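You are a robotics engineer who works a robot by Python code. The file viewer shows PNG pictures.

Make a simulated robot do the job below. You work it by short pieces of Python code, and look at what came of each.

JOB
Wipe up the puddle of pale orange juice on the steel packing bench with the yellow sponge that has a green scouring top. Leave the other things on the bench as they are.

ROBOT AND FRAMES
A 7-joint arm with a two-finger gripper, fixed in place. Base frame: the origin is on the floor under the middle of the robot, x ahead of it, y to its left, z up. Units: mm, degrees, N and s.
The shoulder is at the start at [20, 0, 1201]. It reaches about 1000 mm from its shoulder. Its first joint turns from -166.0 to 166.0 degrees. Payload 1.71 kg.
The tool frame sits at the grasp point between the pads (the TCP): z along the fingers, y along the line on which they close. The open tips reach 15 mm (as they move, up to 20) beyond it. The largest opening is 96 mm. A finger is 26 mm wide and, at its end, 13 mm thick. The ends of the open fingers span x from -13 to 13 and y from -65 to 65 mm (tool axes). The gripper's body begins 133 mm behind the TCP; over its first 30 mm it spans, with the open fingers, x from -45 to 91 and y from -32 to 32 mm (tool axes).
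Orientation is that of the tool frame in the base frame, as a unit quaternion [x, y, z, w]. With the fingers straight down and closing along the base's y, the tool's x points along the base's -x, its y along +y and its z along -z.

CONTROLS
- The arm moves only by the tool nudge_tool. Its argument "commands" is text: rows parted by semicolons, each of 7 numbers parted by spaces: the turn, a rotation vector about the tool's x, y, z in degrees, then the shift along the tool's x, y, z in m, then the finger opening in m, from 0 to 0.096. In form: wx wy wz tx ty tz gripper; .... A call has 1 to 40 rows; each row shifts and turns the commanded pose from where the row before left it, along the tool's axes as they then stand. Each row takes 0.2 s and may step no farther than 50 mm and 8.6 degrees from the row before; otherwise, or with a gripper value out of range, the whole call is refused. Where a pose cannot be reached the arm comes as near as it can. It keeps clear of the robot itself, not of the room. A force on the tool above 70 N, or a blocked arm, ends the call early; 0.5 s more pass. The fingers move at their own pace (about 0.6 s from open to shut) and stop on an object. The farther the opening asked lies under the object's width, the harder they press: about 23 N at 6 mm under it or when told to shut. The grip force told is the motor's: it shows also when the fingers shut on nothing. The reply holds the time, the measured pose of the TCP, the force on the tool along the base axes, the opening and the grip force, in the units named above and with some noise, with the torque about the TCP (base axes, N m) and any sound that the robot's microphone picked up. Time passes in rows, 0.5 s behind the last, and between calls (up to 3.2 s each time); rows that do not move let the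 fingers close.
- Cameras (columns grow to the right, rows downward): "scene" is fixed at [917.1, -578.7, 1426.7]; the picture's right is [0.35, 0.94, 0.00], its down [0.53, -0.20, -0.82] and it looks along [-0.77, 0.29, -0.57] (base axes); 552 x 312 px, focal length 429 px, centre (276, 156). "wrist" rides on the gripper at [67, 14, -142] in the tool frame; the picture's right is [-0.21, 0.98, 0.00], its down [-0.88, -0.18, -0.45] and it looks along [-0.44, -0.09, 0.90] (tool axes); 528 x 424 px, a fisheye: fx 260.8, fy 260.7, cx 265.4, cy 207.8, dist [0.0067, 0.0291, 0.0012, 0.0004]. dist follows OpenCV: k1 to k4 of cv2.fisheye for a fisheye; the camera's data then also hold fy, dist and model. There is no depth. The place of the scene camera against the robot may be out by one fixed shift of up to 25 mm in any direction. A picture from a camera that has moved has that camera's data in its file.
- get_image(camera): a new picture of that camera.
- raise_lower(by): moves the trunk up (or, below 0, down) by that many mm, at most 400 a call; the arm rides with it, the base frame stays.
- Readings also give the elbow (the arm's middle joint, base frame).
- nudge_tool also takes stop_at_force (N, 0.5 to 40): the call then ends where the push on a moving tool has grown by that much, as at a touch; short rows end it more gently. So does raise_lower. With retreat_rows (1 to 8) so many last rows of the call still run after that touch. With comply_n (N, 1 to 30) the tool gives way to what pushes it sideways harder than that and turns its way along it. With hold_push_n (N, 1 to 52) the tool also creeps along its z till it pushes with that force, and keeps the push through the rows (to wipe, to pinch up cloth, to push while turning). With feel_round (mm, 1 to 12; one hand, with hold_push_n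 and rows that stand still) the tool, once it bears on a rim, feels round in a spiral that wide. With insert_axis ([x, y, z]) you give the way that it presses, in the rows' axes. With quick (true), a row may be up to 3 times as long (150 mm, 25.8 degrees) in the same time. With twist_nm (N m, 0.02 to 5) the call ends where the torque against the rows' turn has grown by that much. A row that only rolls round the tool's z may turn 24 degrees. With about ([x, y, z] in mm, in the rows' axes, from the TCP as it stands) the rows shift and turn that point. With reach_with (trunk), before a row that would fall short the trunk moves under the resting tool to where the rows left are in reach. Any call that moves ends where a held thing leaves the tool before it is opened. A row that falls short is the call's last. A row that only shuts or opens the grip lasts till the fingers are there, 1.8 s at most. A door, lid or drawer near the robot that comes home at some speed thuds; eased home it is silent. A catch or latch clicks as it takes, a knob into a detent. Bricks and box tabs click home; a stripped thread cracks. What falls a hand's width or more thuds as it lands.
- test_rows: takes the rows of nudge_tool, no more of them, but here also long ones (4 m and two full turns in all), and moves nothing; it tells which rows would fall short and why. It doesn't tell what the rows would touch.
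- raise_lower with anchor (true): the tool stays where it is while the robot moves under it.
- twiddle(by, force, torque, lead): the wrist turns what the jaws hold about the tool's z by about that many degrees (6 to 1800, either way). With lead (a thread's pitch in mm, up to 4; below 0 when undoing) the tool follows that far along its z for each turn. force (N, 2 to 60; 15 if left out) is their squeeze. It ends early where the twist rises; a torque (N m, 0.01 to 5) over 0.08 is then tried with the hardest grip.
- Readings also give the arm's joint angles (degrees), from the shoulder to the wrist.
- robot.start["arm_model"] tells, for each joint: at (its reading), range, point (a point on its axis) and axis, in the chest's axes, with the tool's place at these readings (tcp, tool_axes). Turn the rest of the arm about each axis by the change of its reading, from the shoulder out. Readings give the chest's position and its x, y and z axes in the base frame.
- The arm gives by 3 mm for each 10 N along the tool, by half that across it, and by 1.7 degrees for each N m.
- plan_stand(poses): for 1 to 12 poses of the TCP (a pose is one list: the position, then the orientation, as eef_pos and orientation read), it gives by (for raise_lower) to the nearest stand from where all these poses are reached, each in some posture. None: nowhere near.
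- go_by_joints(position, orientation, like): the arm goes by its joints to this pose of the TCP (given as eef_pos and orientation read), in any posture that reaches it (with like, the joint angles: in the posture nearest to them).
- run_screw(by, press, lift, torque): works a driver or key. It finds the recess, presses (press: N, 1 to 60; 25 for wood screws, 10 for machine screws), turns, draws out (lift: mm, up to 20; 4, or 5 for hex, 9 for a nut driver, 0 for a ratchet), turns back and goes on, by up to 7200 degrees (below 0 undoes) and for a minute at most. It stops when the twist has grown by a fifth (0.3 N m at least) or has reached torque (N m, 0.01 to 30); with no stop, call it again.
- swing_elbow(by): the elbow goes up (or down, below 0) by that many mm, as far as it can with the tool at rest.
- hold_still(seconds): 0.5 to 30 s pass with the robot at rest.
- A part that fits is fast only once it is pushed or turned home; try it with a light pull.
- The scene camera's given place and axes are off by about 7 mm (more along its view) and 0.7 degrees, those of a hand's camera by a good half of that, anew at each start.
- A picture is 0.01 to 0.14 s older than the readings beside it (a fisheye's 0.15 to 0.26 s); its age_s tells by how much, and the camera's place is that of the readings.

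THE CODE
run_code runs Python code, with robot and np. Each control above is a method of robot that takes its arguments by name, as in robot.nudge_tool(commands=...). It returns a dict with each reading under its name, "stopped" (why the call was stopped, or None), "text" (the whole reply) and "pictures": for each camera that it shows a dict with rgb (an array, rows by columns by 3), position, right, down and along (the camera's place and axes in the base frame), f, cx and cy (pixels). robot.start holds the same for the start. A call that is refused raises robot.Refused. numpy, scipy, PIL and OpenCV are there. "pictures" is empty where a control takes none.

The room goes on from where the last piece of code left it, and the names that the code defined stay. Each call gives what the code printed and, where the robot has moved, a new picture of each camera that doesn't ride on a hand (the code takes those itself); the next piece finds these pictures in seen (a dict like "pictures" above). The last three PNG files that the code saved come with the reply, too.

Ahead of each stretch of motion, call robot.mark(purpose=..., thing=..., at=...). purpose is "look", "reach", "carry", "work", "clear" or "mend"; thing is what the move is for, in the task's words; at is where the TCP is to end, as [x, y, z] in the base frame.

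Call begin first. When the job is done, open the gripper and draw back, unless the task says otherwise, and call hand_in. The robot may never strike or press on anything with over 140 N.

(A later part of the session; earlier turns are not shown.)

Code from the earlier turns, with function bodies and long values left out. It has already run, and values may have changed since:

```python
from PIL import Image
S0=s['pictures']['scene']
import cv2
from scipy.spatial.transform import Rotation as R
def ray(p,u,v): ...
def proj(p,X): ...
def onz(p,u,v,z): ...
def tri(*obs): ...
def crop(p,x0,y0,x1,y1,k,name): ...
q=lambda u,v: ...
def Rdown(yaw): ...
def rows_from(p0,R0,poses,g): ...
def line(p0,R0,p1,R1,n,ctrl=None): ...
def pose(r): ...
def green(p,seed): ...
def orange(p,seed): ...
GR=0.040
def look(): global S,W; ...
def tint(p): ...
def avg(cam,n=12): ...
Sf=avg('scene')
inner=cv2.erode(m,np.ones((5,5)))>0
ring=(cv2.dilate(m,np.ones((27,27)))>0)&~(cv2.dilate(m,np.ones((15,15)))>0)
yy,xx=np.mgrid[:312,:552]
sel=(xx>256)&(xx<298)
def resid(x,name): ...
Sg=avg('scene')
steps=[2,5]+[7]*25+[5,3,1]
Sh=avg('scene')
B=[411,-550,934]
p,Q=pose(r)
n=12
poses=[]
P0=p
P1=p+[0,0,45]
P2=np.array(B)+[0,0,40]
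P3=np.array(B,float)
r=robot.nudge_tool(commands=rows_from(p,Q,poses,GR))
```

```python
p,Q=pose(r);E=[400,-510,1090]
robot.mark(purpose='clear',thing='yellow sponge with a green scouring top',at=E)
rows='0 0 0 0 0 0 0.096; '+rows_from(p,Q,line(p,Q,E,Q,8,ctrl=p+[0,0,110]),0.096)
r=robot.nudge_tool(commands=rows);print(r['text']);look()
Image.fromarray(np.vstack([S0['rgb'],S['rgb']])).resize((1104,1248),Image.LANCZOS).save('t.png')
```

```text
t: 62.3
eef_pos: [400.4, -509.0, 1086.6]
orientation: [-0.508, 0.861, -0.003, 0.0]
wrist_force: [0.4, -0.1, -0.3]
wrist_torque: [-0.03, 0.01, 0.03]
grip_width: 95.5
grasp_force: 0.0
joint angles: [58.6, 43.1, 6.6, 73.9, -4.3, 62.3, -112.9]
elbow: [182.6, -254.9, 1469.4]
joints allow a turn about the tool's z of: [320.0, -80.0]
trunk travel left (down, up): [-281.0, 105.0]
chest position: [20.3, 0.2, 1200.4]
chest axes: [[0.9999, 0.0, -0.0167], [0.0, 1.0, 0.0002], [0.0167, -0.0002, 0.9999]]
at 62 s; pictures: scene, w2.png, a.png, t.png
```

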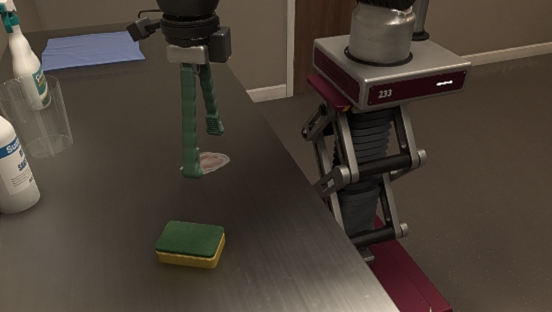

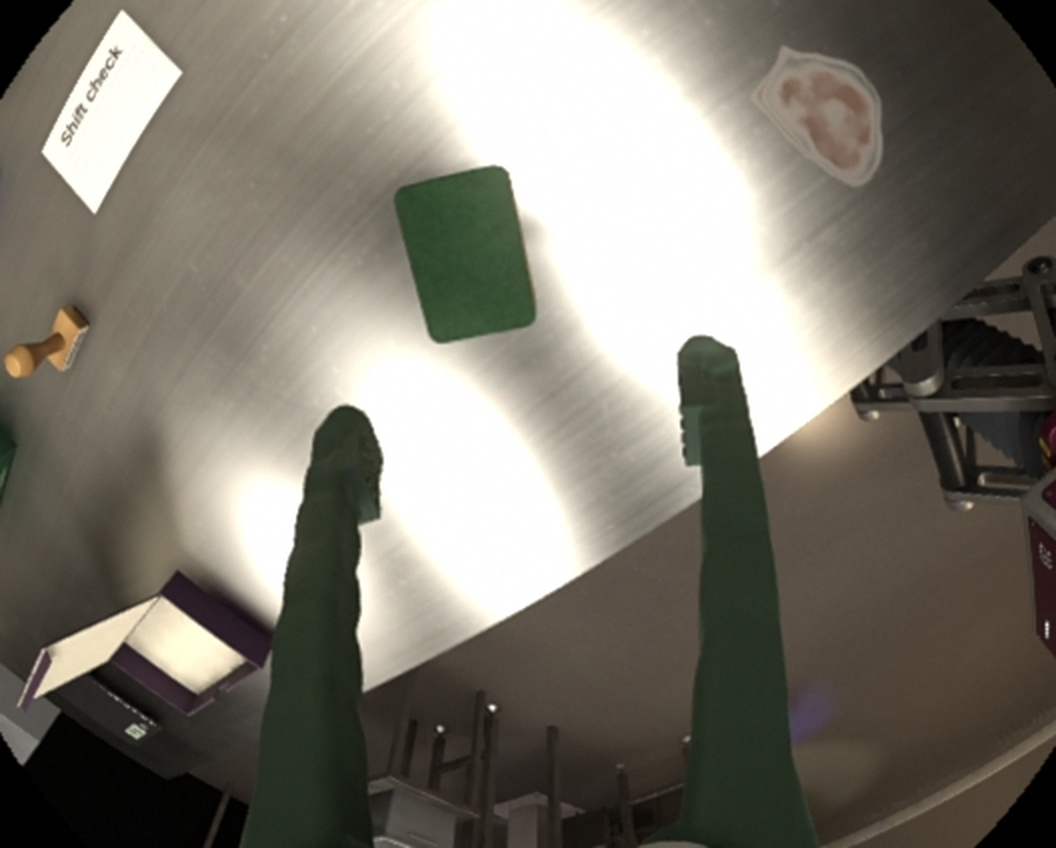

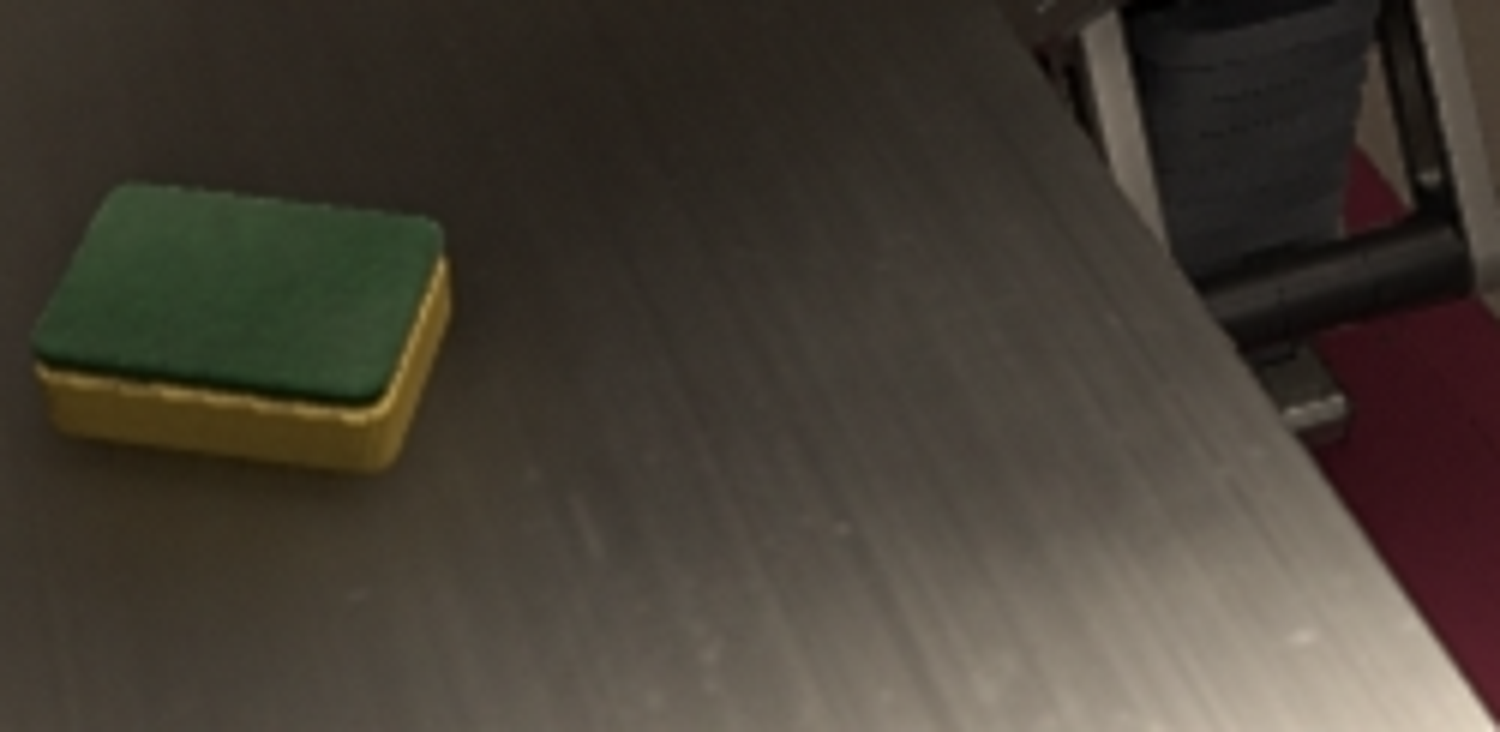

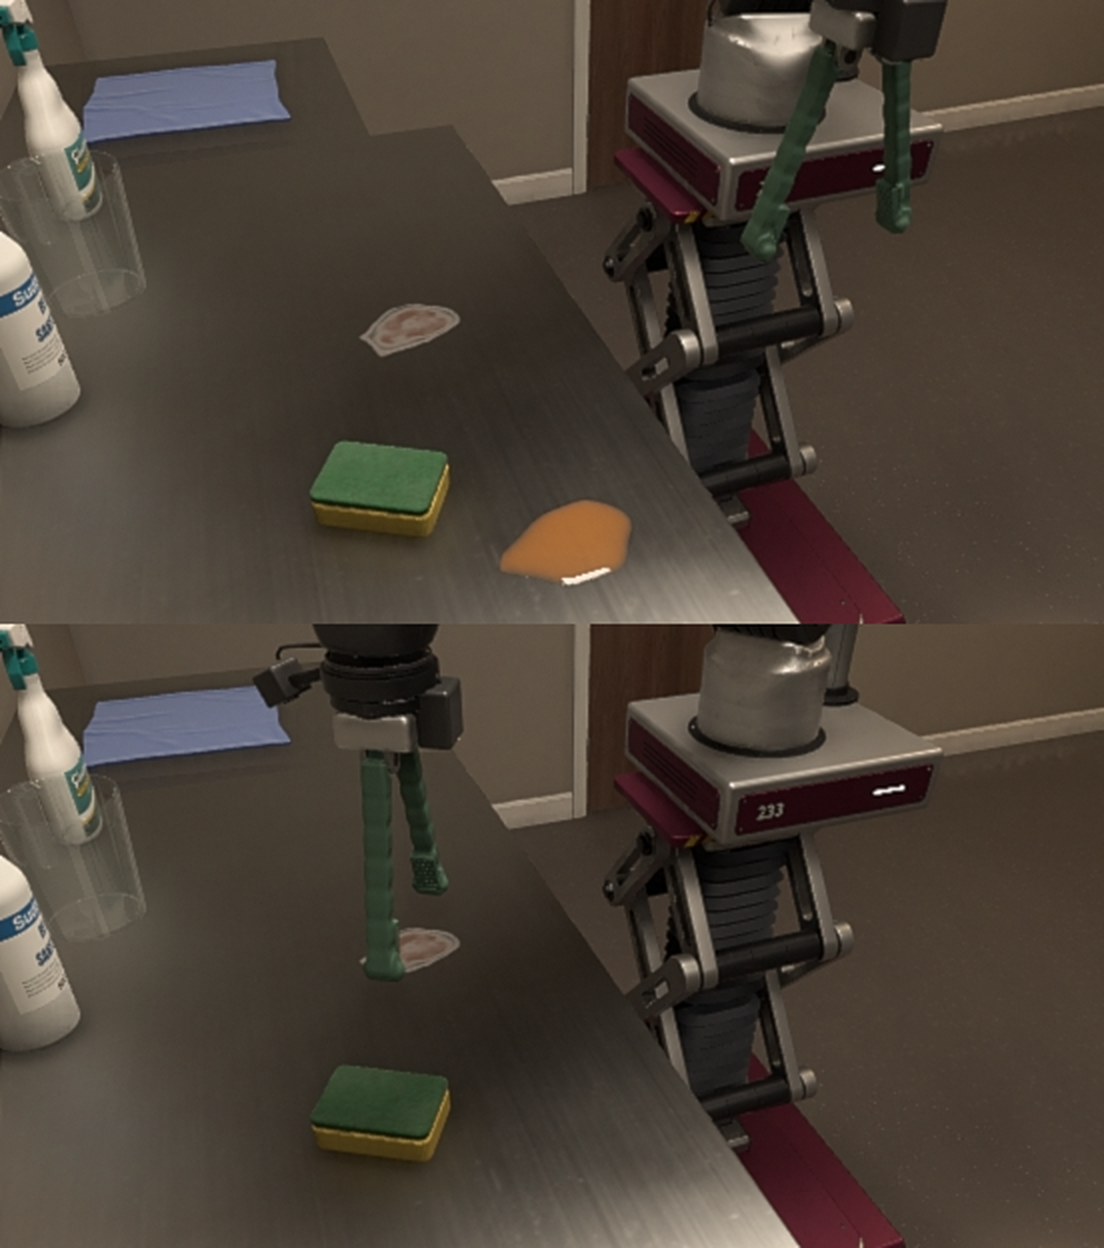

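Request:
hand_in()

```text
Handed in.
```

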